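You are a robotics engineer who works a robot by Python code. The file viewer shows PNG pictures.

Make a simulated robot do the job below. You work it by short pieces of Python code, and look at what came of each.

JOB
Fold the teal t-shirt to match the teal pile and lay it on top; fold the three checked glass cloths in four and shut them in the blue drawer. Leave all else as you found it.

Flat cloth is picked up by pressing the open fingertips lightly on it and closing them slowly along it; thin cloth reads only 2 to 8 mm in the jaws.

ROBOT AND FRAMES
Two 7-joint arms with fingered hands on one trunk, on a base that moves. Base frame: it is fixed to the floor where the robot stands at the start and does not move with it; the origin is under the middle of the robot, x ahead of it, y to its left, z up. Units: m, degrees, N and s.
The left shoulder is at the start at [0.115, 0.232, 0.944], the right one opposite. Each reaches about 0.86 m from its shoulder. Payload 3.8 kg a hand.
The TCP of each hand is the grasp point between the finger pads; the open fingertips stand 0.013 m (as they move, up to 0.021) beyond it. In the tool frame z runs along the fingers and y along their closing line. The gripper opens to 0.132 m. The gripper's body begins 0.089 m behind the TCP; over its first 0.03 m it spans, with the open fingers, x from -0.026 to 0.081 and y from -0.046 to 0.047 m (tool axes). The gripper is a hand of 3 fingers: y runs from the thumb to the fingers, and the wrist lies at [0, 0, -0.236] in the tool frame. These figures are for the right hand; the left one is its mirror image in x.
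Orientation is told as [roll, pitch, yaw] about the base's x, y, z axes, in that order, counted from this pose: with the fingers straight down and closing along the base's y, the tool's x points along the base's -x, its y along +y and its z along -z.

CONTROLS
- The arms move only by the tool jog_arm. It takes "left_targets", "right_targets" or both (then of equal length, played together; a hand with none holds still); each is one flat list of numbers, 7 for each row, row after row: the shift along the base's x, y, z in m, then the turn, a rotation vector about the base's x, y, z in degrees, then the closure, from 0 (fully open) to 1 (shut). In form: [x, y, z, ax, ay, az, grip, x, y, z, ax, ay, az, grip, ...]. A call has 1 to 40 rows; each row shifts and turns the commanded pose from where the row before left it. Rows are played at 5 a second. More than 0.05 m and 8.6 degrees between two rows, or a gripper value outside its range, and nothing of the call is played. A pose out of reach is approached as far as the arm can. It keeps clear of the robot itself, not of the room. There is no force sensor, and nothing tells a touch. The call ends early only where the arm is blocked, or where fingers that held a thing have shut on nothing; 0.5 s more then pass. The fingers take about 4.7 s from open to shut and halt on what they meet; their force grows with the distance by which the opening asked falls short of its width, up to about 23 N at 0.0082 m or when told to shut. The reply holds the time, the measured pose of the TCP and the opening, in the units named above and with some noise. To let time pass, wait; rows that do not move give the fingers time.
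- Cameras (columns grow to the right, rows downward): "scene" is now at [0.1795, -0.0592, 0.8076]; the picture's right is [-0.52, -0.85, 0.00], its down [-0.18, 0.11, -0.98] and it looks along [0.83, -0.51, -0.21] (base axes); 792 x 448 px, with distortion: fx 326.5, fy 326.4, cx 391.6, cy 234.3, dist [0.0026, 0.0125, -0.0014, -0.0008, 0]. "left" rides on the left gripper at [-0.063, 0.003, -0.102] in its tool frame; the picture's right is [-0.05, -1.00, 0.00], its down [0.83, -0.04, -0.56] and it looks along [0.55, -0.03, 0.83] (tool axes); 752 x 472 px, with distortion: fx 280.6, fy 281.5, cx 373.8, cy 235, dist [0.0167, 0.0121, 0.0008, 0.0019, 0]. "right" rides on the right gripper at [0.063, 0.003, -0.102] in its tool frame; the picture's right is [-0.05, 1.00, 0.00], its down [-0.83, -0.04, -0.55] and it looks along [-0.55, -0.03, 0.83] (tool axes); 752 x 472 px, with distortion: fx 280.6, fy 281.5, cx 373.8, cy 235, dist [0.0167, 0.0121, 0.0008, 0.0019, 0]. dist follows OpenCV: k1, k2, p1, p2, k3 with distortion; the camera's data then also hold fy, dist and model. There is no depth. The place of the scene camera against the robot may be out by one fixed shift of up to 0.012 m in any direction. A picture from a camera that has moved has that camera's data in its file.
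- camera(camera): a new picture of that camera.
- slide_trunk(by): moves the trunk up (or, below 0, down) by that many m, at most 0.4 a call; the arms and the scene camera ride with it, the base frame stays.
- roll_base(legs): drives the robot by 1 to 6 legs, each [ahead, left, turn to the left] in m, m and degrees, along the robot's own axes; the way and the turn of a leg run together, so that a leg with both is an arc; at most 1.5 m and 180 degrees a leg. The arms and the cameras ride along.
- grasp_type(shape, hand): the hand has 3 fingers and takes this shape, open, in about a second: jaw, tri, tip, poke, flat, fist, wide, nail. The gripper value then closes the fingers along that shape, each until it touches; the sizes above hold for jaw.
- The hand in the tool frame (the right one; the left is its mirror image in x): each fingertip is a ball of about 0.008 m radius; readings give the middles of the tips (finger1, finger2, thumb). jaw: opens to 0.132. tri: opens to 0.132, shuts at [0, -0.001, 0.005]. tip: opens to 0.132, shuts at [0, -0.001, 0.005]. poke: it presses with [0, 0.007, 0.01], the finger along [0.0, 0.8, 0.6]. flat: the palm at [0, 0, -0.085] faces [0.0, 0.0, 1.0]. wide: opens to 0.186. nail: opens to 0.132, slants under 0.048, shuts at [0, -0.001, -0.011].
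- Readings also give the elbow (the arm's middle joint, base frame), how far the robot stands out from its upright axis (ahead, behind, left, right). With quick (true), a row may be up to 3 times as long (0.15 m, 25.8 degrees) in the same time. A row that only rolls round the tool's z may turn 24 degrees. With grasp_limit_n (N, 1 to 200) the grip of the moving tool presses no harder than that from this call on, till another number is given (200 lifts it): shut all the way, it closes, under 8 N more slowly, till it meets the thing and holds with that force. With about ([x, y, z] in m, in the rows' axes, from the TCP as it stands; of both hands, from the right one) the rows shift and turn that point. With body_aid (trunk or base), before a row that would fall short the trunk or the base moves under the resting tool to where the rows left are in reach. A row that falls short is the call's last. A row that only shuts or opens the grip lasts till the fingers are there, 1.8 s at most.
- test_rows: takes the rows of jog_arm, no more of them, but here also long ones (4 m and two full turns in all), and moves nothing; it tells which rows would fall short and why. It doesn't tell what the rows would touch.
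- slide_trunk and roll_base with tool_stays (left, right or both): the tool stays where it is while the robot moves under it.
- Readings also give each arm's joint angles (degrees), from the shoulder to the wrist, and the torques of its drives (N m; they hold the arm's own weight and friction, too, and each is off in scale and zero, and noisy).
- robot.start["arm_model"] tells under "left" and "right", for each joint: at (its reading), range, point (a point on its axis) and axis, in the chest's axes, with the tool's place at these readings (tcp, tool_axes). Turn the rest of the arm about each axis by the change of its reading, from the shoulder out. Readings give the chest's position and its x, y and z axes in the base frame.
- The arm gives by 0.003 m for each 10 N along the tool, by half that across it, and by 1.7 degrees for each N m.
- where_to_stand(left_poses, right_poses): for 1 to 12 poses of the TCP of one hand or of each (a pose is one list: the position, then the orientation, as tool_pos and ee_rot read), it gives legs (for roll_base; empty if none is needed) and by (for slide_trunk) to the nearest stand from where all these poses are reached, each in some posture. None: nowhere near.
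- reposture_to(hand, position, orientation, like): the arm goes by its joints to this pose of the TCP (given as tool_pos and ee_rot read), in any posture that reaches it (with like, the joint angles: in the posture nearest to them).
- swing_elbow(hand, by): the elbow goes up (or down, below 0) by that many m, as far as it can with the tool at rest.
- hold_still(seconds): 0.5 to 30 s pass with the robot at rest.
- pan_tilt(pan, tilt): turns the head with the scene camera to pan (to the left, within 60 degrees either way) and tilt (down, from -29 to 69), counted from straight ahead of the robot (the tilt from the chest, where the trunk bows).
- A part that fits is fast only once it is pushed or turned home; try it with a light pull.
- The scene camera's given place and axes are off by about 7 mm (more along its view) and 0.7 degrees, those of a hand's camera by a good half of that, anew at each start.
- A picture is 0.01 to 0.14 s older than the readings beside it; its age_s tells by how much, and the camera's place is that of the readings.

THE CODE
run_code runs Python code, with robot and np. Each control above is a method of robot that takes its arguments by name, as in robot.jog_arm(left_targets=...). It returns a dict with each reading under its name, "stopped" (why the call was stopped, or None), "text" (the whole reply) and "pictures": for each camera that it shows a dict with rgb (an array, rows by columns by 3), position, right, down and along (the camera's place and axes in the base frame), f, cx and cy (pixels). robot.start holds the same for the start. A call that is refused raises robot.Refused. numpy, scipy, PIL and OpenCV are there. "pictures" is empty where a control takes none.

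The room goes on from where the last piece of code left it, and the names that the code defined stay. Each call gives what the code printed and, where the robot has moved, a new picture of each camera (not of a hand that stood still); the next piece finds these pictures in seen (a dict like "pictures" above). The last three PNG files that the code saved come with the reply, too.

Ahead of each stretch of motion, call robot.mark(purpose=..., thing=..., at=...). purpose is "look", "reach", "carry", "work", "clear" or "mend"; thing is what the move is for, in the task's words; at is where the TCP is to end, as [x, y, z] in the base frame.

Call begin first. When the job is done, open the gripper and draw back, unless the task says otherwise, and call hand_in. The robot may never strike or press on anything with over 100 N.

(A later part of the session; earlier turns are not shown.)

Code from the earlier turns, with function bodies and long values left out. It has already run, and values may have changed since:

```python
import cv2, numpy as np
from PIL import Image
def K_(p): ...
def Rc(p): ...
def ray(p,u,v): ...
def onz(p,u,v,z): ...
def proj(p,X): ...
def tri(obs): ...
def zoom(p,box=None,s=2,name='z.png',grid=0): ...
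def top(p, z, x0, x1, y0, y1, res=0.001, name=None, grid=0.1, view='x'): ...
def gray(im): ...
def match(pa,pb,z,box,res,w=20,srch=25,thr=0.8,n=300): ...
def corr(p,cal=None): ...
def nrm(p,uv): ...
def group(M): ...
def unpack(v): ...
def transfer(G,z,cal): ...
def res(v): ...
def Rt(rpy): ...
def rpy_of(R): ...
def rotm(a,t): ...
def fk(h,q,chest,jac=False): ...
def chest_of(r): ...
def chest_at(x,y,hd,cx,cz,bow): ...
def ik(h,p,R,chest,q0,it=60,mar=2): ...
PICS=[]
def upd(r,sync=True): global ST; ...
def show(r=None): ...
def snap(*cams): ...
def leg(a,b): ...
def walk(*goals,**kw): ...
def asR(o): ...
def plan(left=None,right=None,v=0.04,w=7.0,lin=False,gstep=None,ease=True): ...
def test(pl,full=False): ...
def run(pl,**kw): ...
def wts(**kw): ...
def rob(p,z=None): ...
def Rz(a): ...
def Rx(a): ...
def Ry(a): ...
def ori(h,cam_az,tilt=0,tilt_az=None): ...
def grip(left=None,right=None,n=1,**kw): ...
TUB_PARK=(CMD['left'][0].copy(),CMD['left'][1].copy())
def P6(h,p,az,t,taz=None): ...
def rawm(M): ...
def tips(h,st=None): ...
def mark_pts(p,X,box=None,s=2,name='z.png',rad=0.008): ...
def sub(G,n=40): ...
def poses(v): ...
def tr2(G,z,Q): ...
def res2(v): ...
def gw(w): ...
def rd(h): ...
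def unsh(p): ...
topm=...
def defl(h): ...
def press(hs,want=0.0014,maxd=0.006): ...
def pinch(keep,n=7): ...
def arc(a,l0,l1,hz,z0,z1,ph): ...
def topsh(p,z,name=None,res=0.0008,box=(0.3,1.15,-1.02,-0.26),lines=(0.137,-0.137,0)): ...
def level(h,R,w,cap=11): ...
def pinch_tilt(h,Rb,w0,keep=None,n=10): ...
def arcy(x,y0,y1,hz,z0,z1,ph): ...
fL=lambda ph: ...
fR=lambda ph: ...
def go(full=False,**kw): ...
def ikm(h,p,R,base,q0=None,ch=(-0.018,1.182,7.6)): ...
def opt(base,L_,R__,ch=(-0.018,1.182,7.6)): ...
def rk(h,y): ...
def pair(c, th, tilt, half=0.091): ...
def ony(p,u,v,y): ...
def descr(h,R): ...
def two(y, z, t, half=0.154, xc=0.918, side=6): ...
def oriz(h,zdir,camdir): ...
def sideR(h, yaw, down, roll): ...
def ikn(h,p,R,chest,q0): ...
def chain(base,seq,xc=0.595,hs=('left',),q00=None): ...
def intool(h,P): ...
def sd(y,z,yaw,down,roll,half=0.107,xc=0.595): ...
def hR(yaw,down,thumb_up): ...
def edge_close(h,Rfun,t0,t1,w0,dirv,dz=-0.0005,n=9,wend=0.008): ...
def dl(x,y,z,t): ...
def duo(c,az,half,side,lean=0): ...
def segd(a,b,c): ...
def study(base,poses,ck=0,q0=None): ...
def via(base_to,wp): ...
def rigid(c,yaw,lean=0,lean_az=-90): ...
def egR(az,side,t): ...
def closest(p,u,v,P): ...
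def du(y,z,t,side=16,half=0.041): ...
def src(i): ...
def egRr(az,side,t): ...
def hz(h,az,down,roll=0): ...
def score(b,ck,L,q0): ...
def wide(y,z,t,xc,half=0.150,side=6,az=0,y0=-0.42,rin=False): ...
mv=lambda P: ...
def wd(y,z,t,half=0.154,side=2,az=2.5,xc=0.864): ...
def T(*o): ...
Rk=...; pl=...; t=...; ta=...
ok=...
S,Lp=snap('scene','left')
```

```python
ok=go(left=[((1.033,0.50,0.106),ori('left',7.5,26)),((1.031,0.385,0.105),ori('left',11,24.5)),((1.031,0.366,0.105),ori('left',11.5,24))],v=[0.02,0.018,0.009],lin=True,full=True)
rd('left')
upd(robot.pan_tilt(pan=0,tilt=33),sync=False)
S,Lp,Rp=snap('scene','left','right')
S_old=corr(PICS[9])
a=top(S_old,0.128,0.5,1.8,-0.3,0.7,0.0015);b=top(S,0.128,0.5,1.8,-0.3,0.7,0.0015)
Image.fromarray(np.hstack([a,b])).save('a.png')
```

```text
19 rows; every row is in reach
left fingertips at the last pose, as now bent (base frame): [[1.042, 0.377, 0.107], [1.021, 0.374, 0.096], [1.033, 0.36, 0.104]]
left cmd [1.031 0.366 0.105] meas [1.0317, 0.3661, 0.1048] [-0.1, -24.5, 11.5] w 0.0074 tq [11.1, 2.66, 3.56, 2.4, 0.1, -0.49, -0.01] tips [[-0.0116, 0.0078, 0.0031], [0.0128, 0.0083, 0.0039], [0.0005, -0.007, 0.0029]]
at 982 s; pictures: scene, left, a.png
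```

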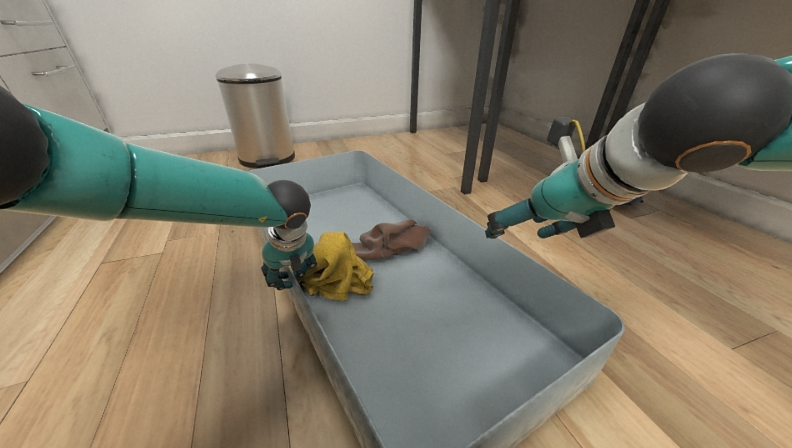

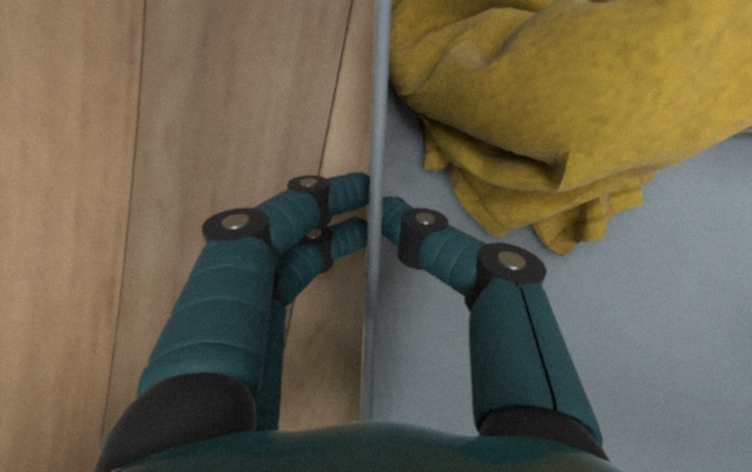

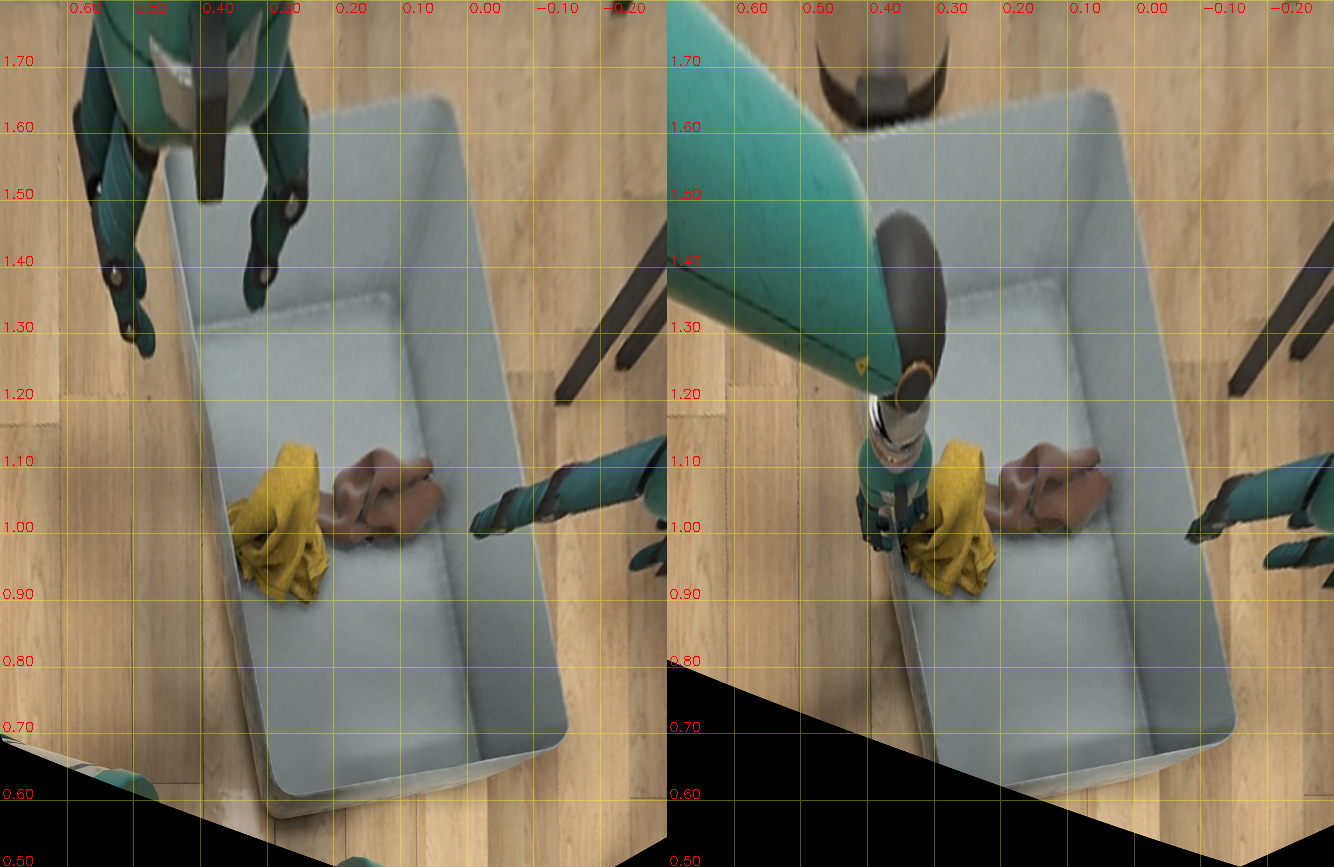

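```python
robot.mark(purpose='clear',thing='the tub',at=[0.90,0.38,0.72])
ok=go(left=[(None,None,0.78),((1.012,0.366,0.17),ori('left',10,26),0.62),((0.90,0.38,0.32),ori('left',0,32),0.0)],right=[(None,None,0.45),(None,None,0.3),(None,None,0.0)],v=[0.02,0.02,0.04],gstep=0.05,full=True)
S,Lp=snap('scene','left')
b=top(S,0.128,0.5,1.8,-0.3,0.7,0.0015);a=top(S_old,0.128,0.5,1.8,-0.3,0.7,0.0015)
Image.fromarray(np.hstack([a,b])).save('a.png')
if ok:
    upd(robot.slide_trunk(by=0.4));upd(robot.pan_tilt(pan=-10,tilt=10),sync=False)
show()
S,Lp,Rp=snap('scene','left','right')
zoom(S,None,2,'s0.png')
```

```text
22 rows; every row is in reach
left fingertips at the last pose, as now bent (base frame): [[0.912, 0.389, 0.323], [0.892, 0.389, 0.31], [0.901, 0.374, 0.318]]
right fingertips at the last pose, as now bent (base frame): [[0.785, 0.017, 0.319], [0.767, 0.019, 0.304], [0.782, 0.094, 0.312]]
left [0.9005, 0.3806, 0.719] [-0.1, -32.1, 0.2] w 0.1307 q [71.5, 46.0, -63.7, 98.4, -149.3, 82.3, -0.2] elb [0.7261, 0.6719, 0.965]
right [0.7759, 0.0547, 0.7148] [0.0, 40.0, 174.9] w 0.1313 q [52.6, 51.8, -47.4, 105.7, -154.2, 58.4, -40.2] elb [0.3689, -0.0839, 0.927]
t 994.5 base [0.29, 0.4148, -20.2] out [0.63, 0.28, 0.46, 0.52] chest [0.3204, 0.4062, 1.1117] bow 22.4 trunk [-0.41, 0.072]
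at 995 s; pictures: scene, right, left, a.png, s0.png
```

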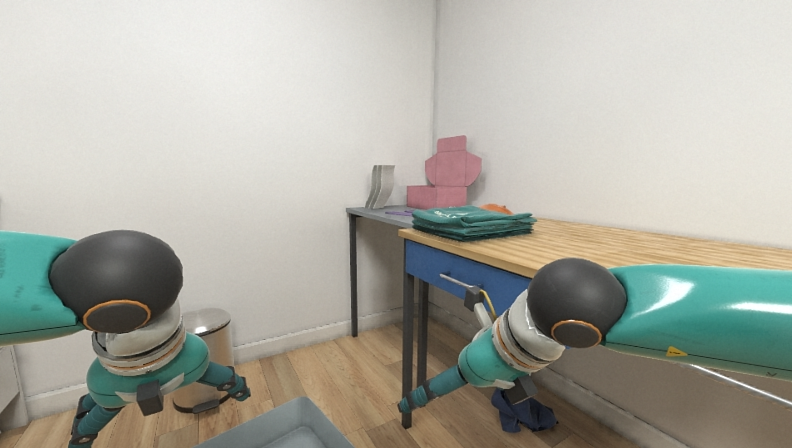

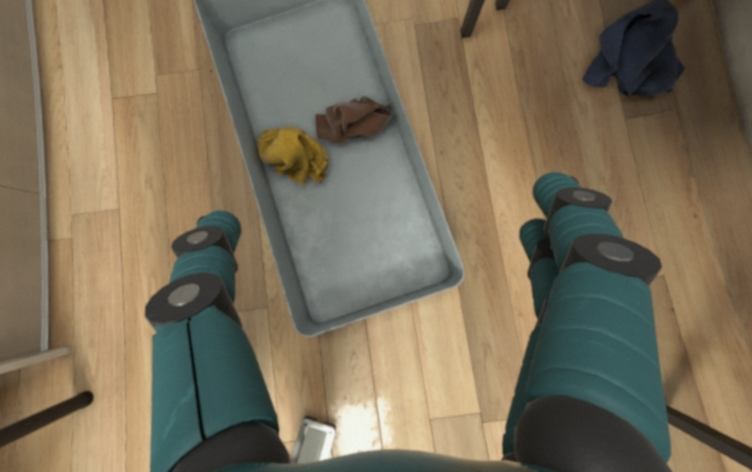

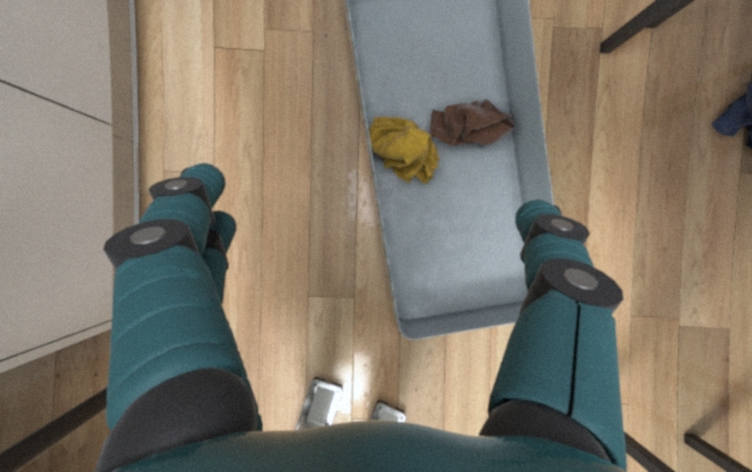

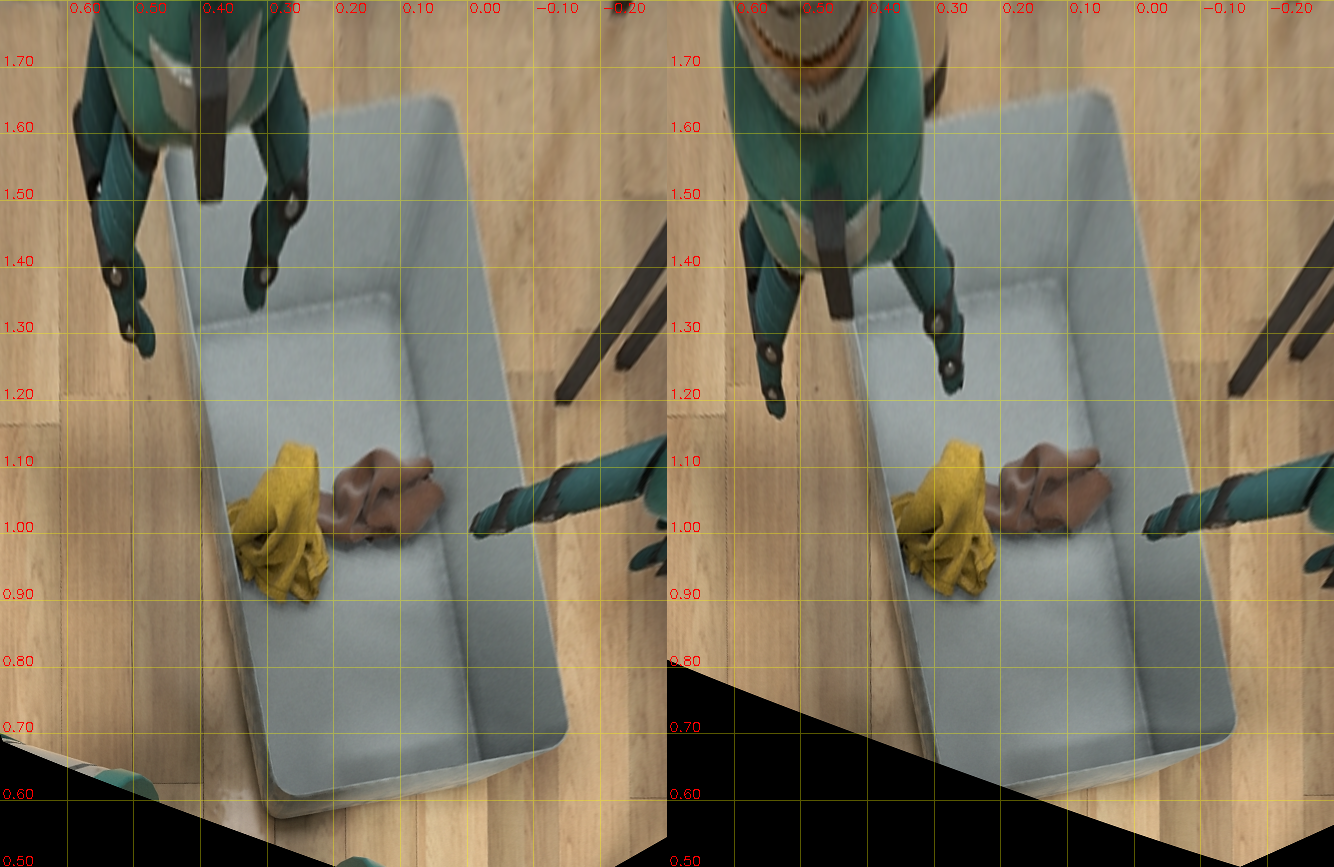

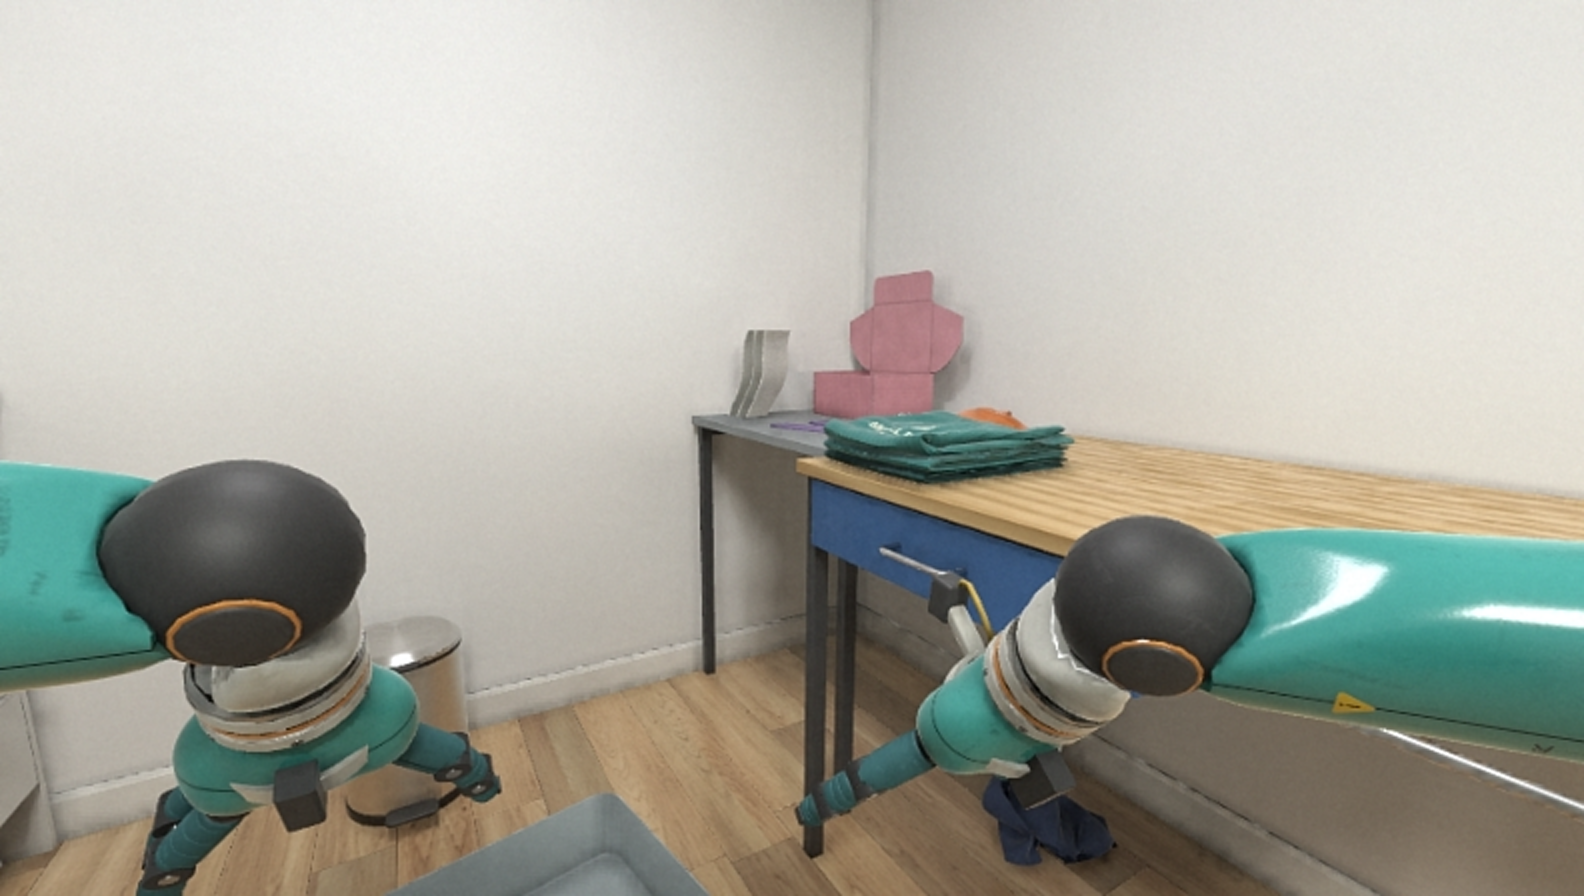

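```python
S_0=robot.start['pictures']['scene']
zoom(S_0,None,2,'a.png')
zoom(S,(380,170,580,320),7,'s0.png')
a=top(S_old,0.0,0.6,2.2,-0.7,0.9,0.0025);b=top(corr(PICS[-5]),0.0,0.6,2.2,-0.7,0.9,0.0025)
Image.fromarray(np.hstack([a,b])).save('b.png')
```

```text
at 995 s; pictures: a.png, s0.png, b.png
```

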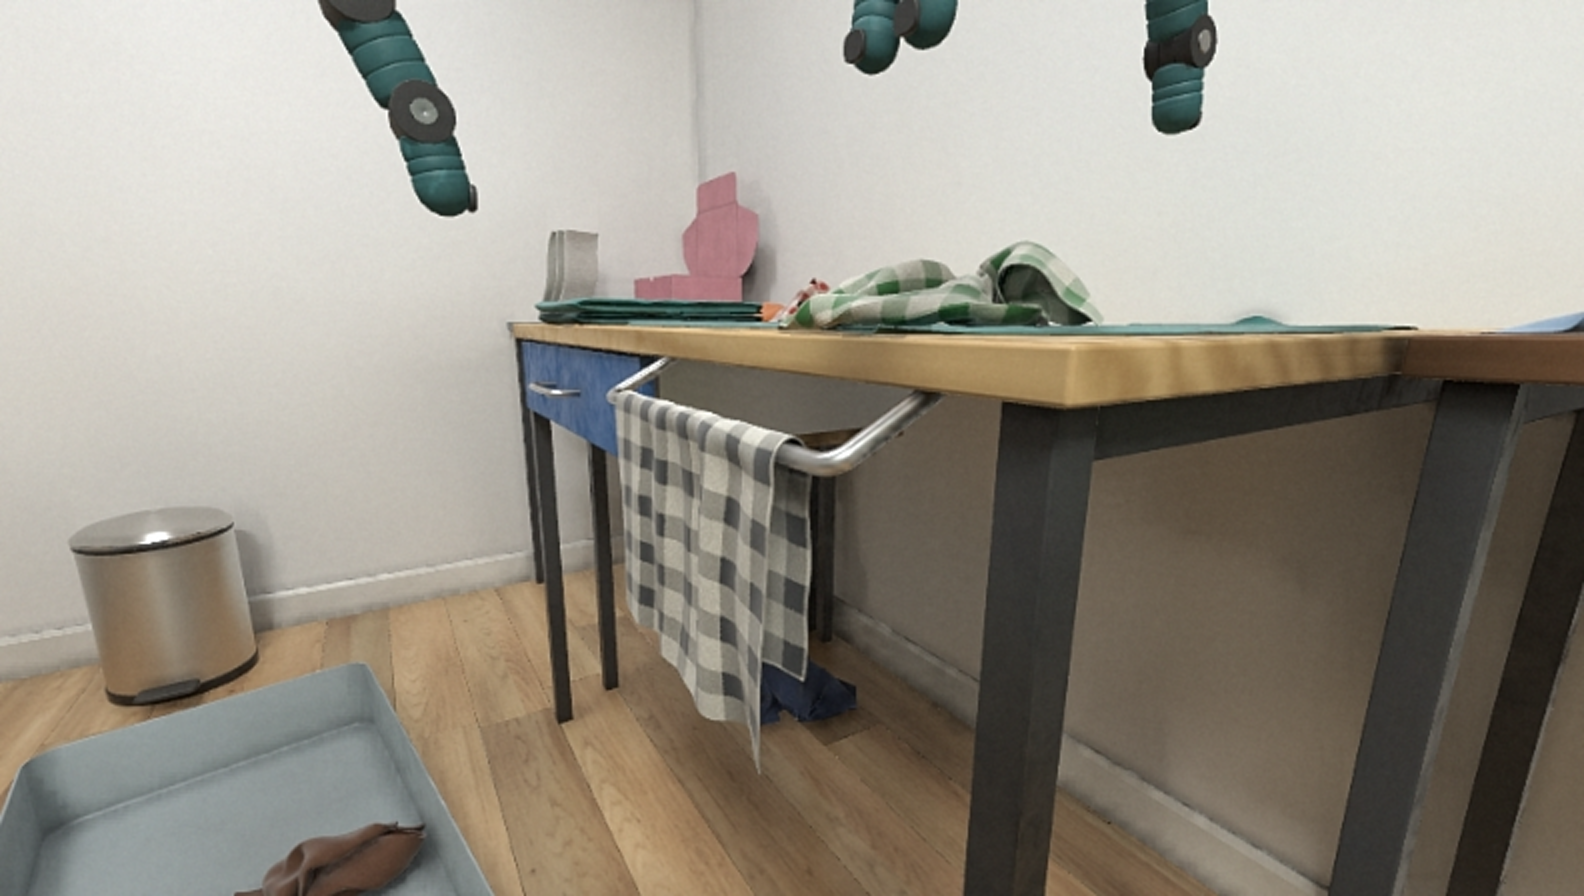

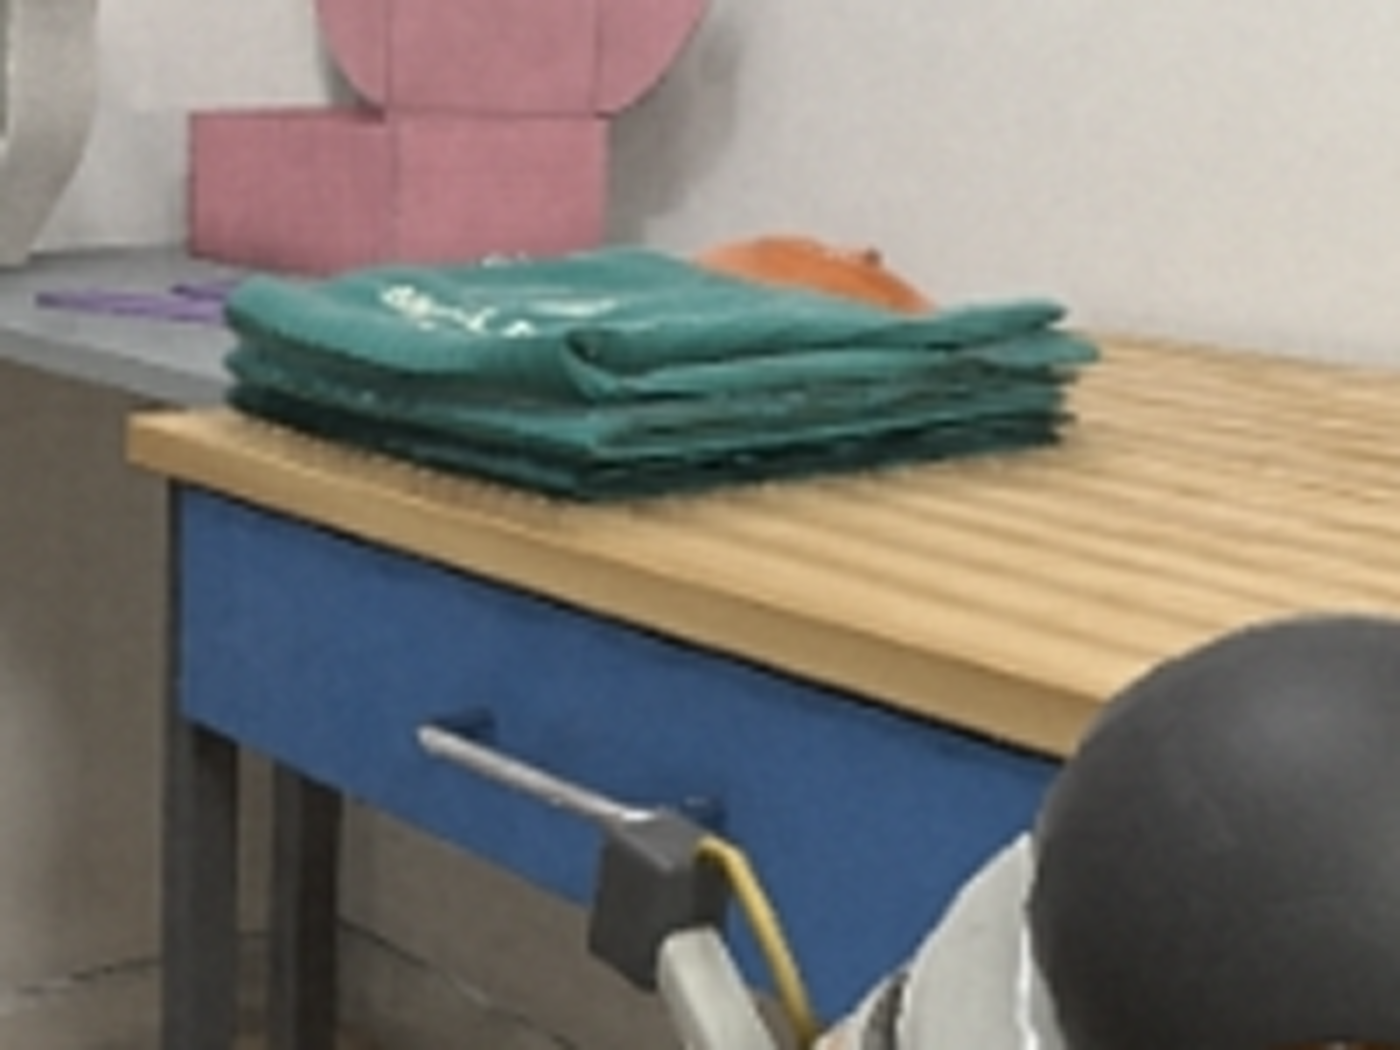

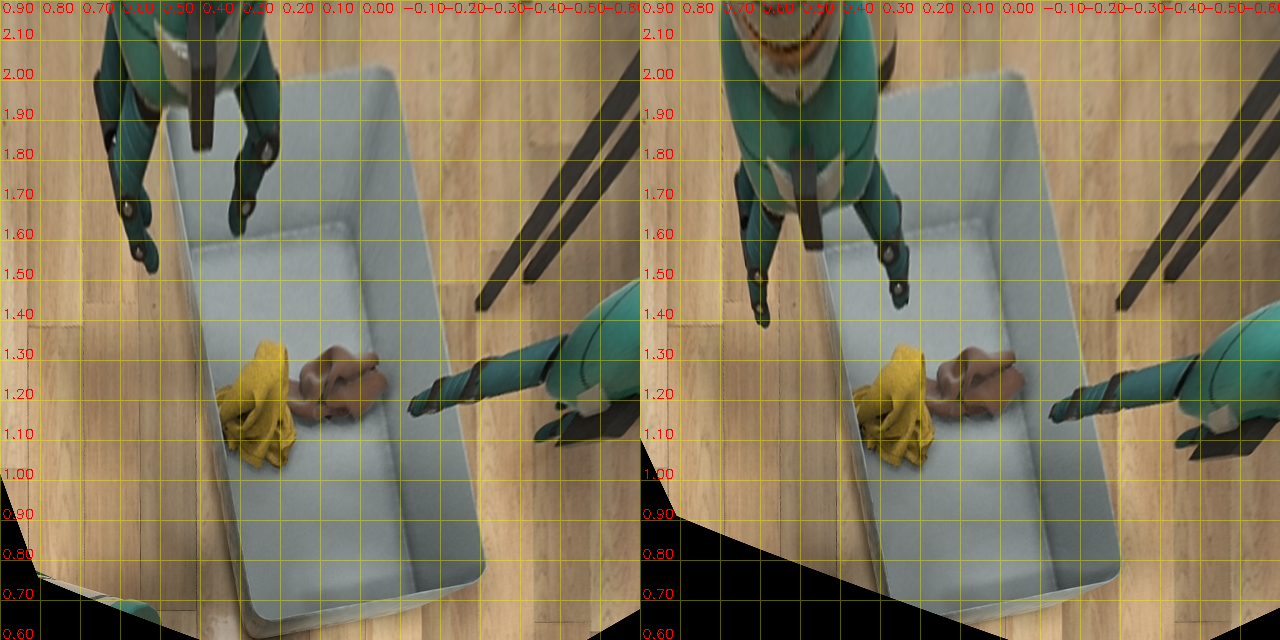

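Request:
hand_in()

```text
Handed in.
```

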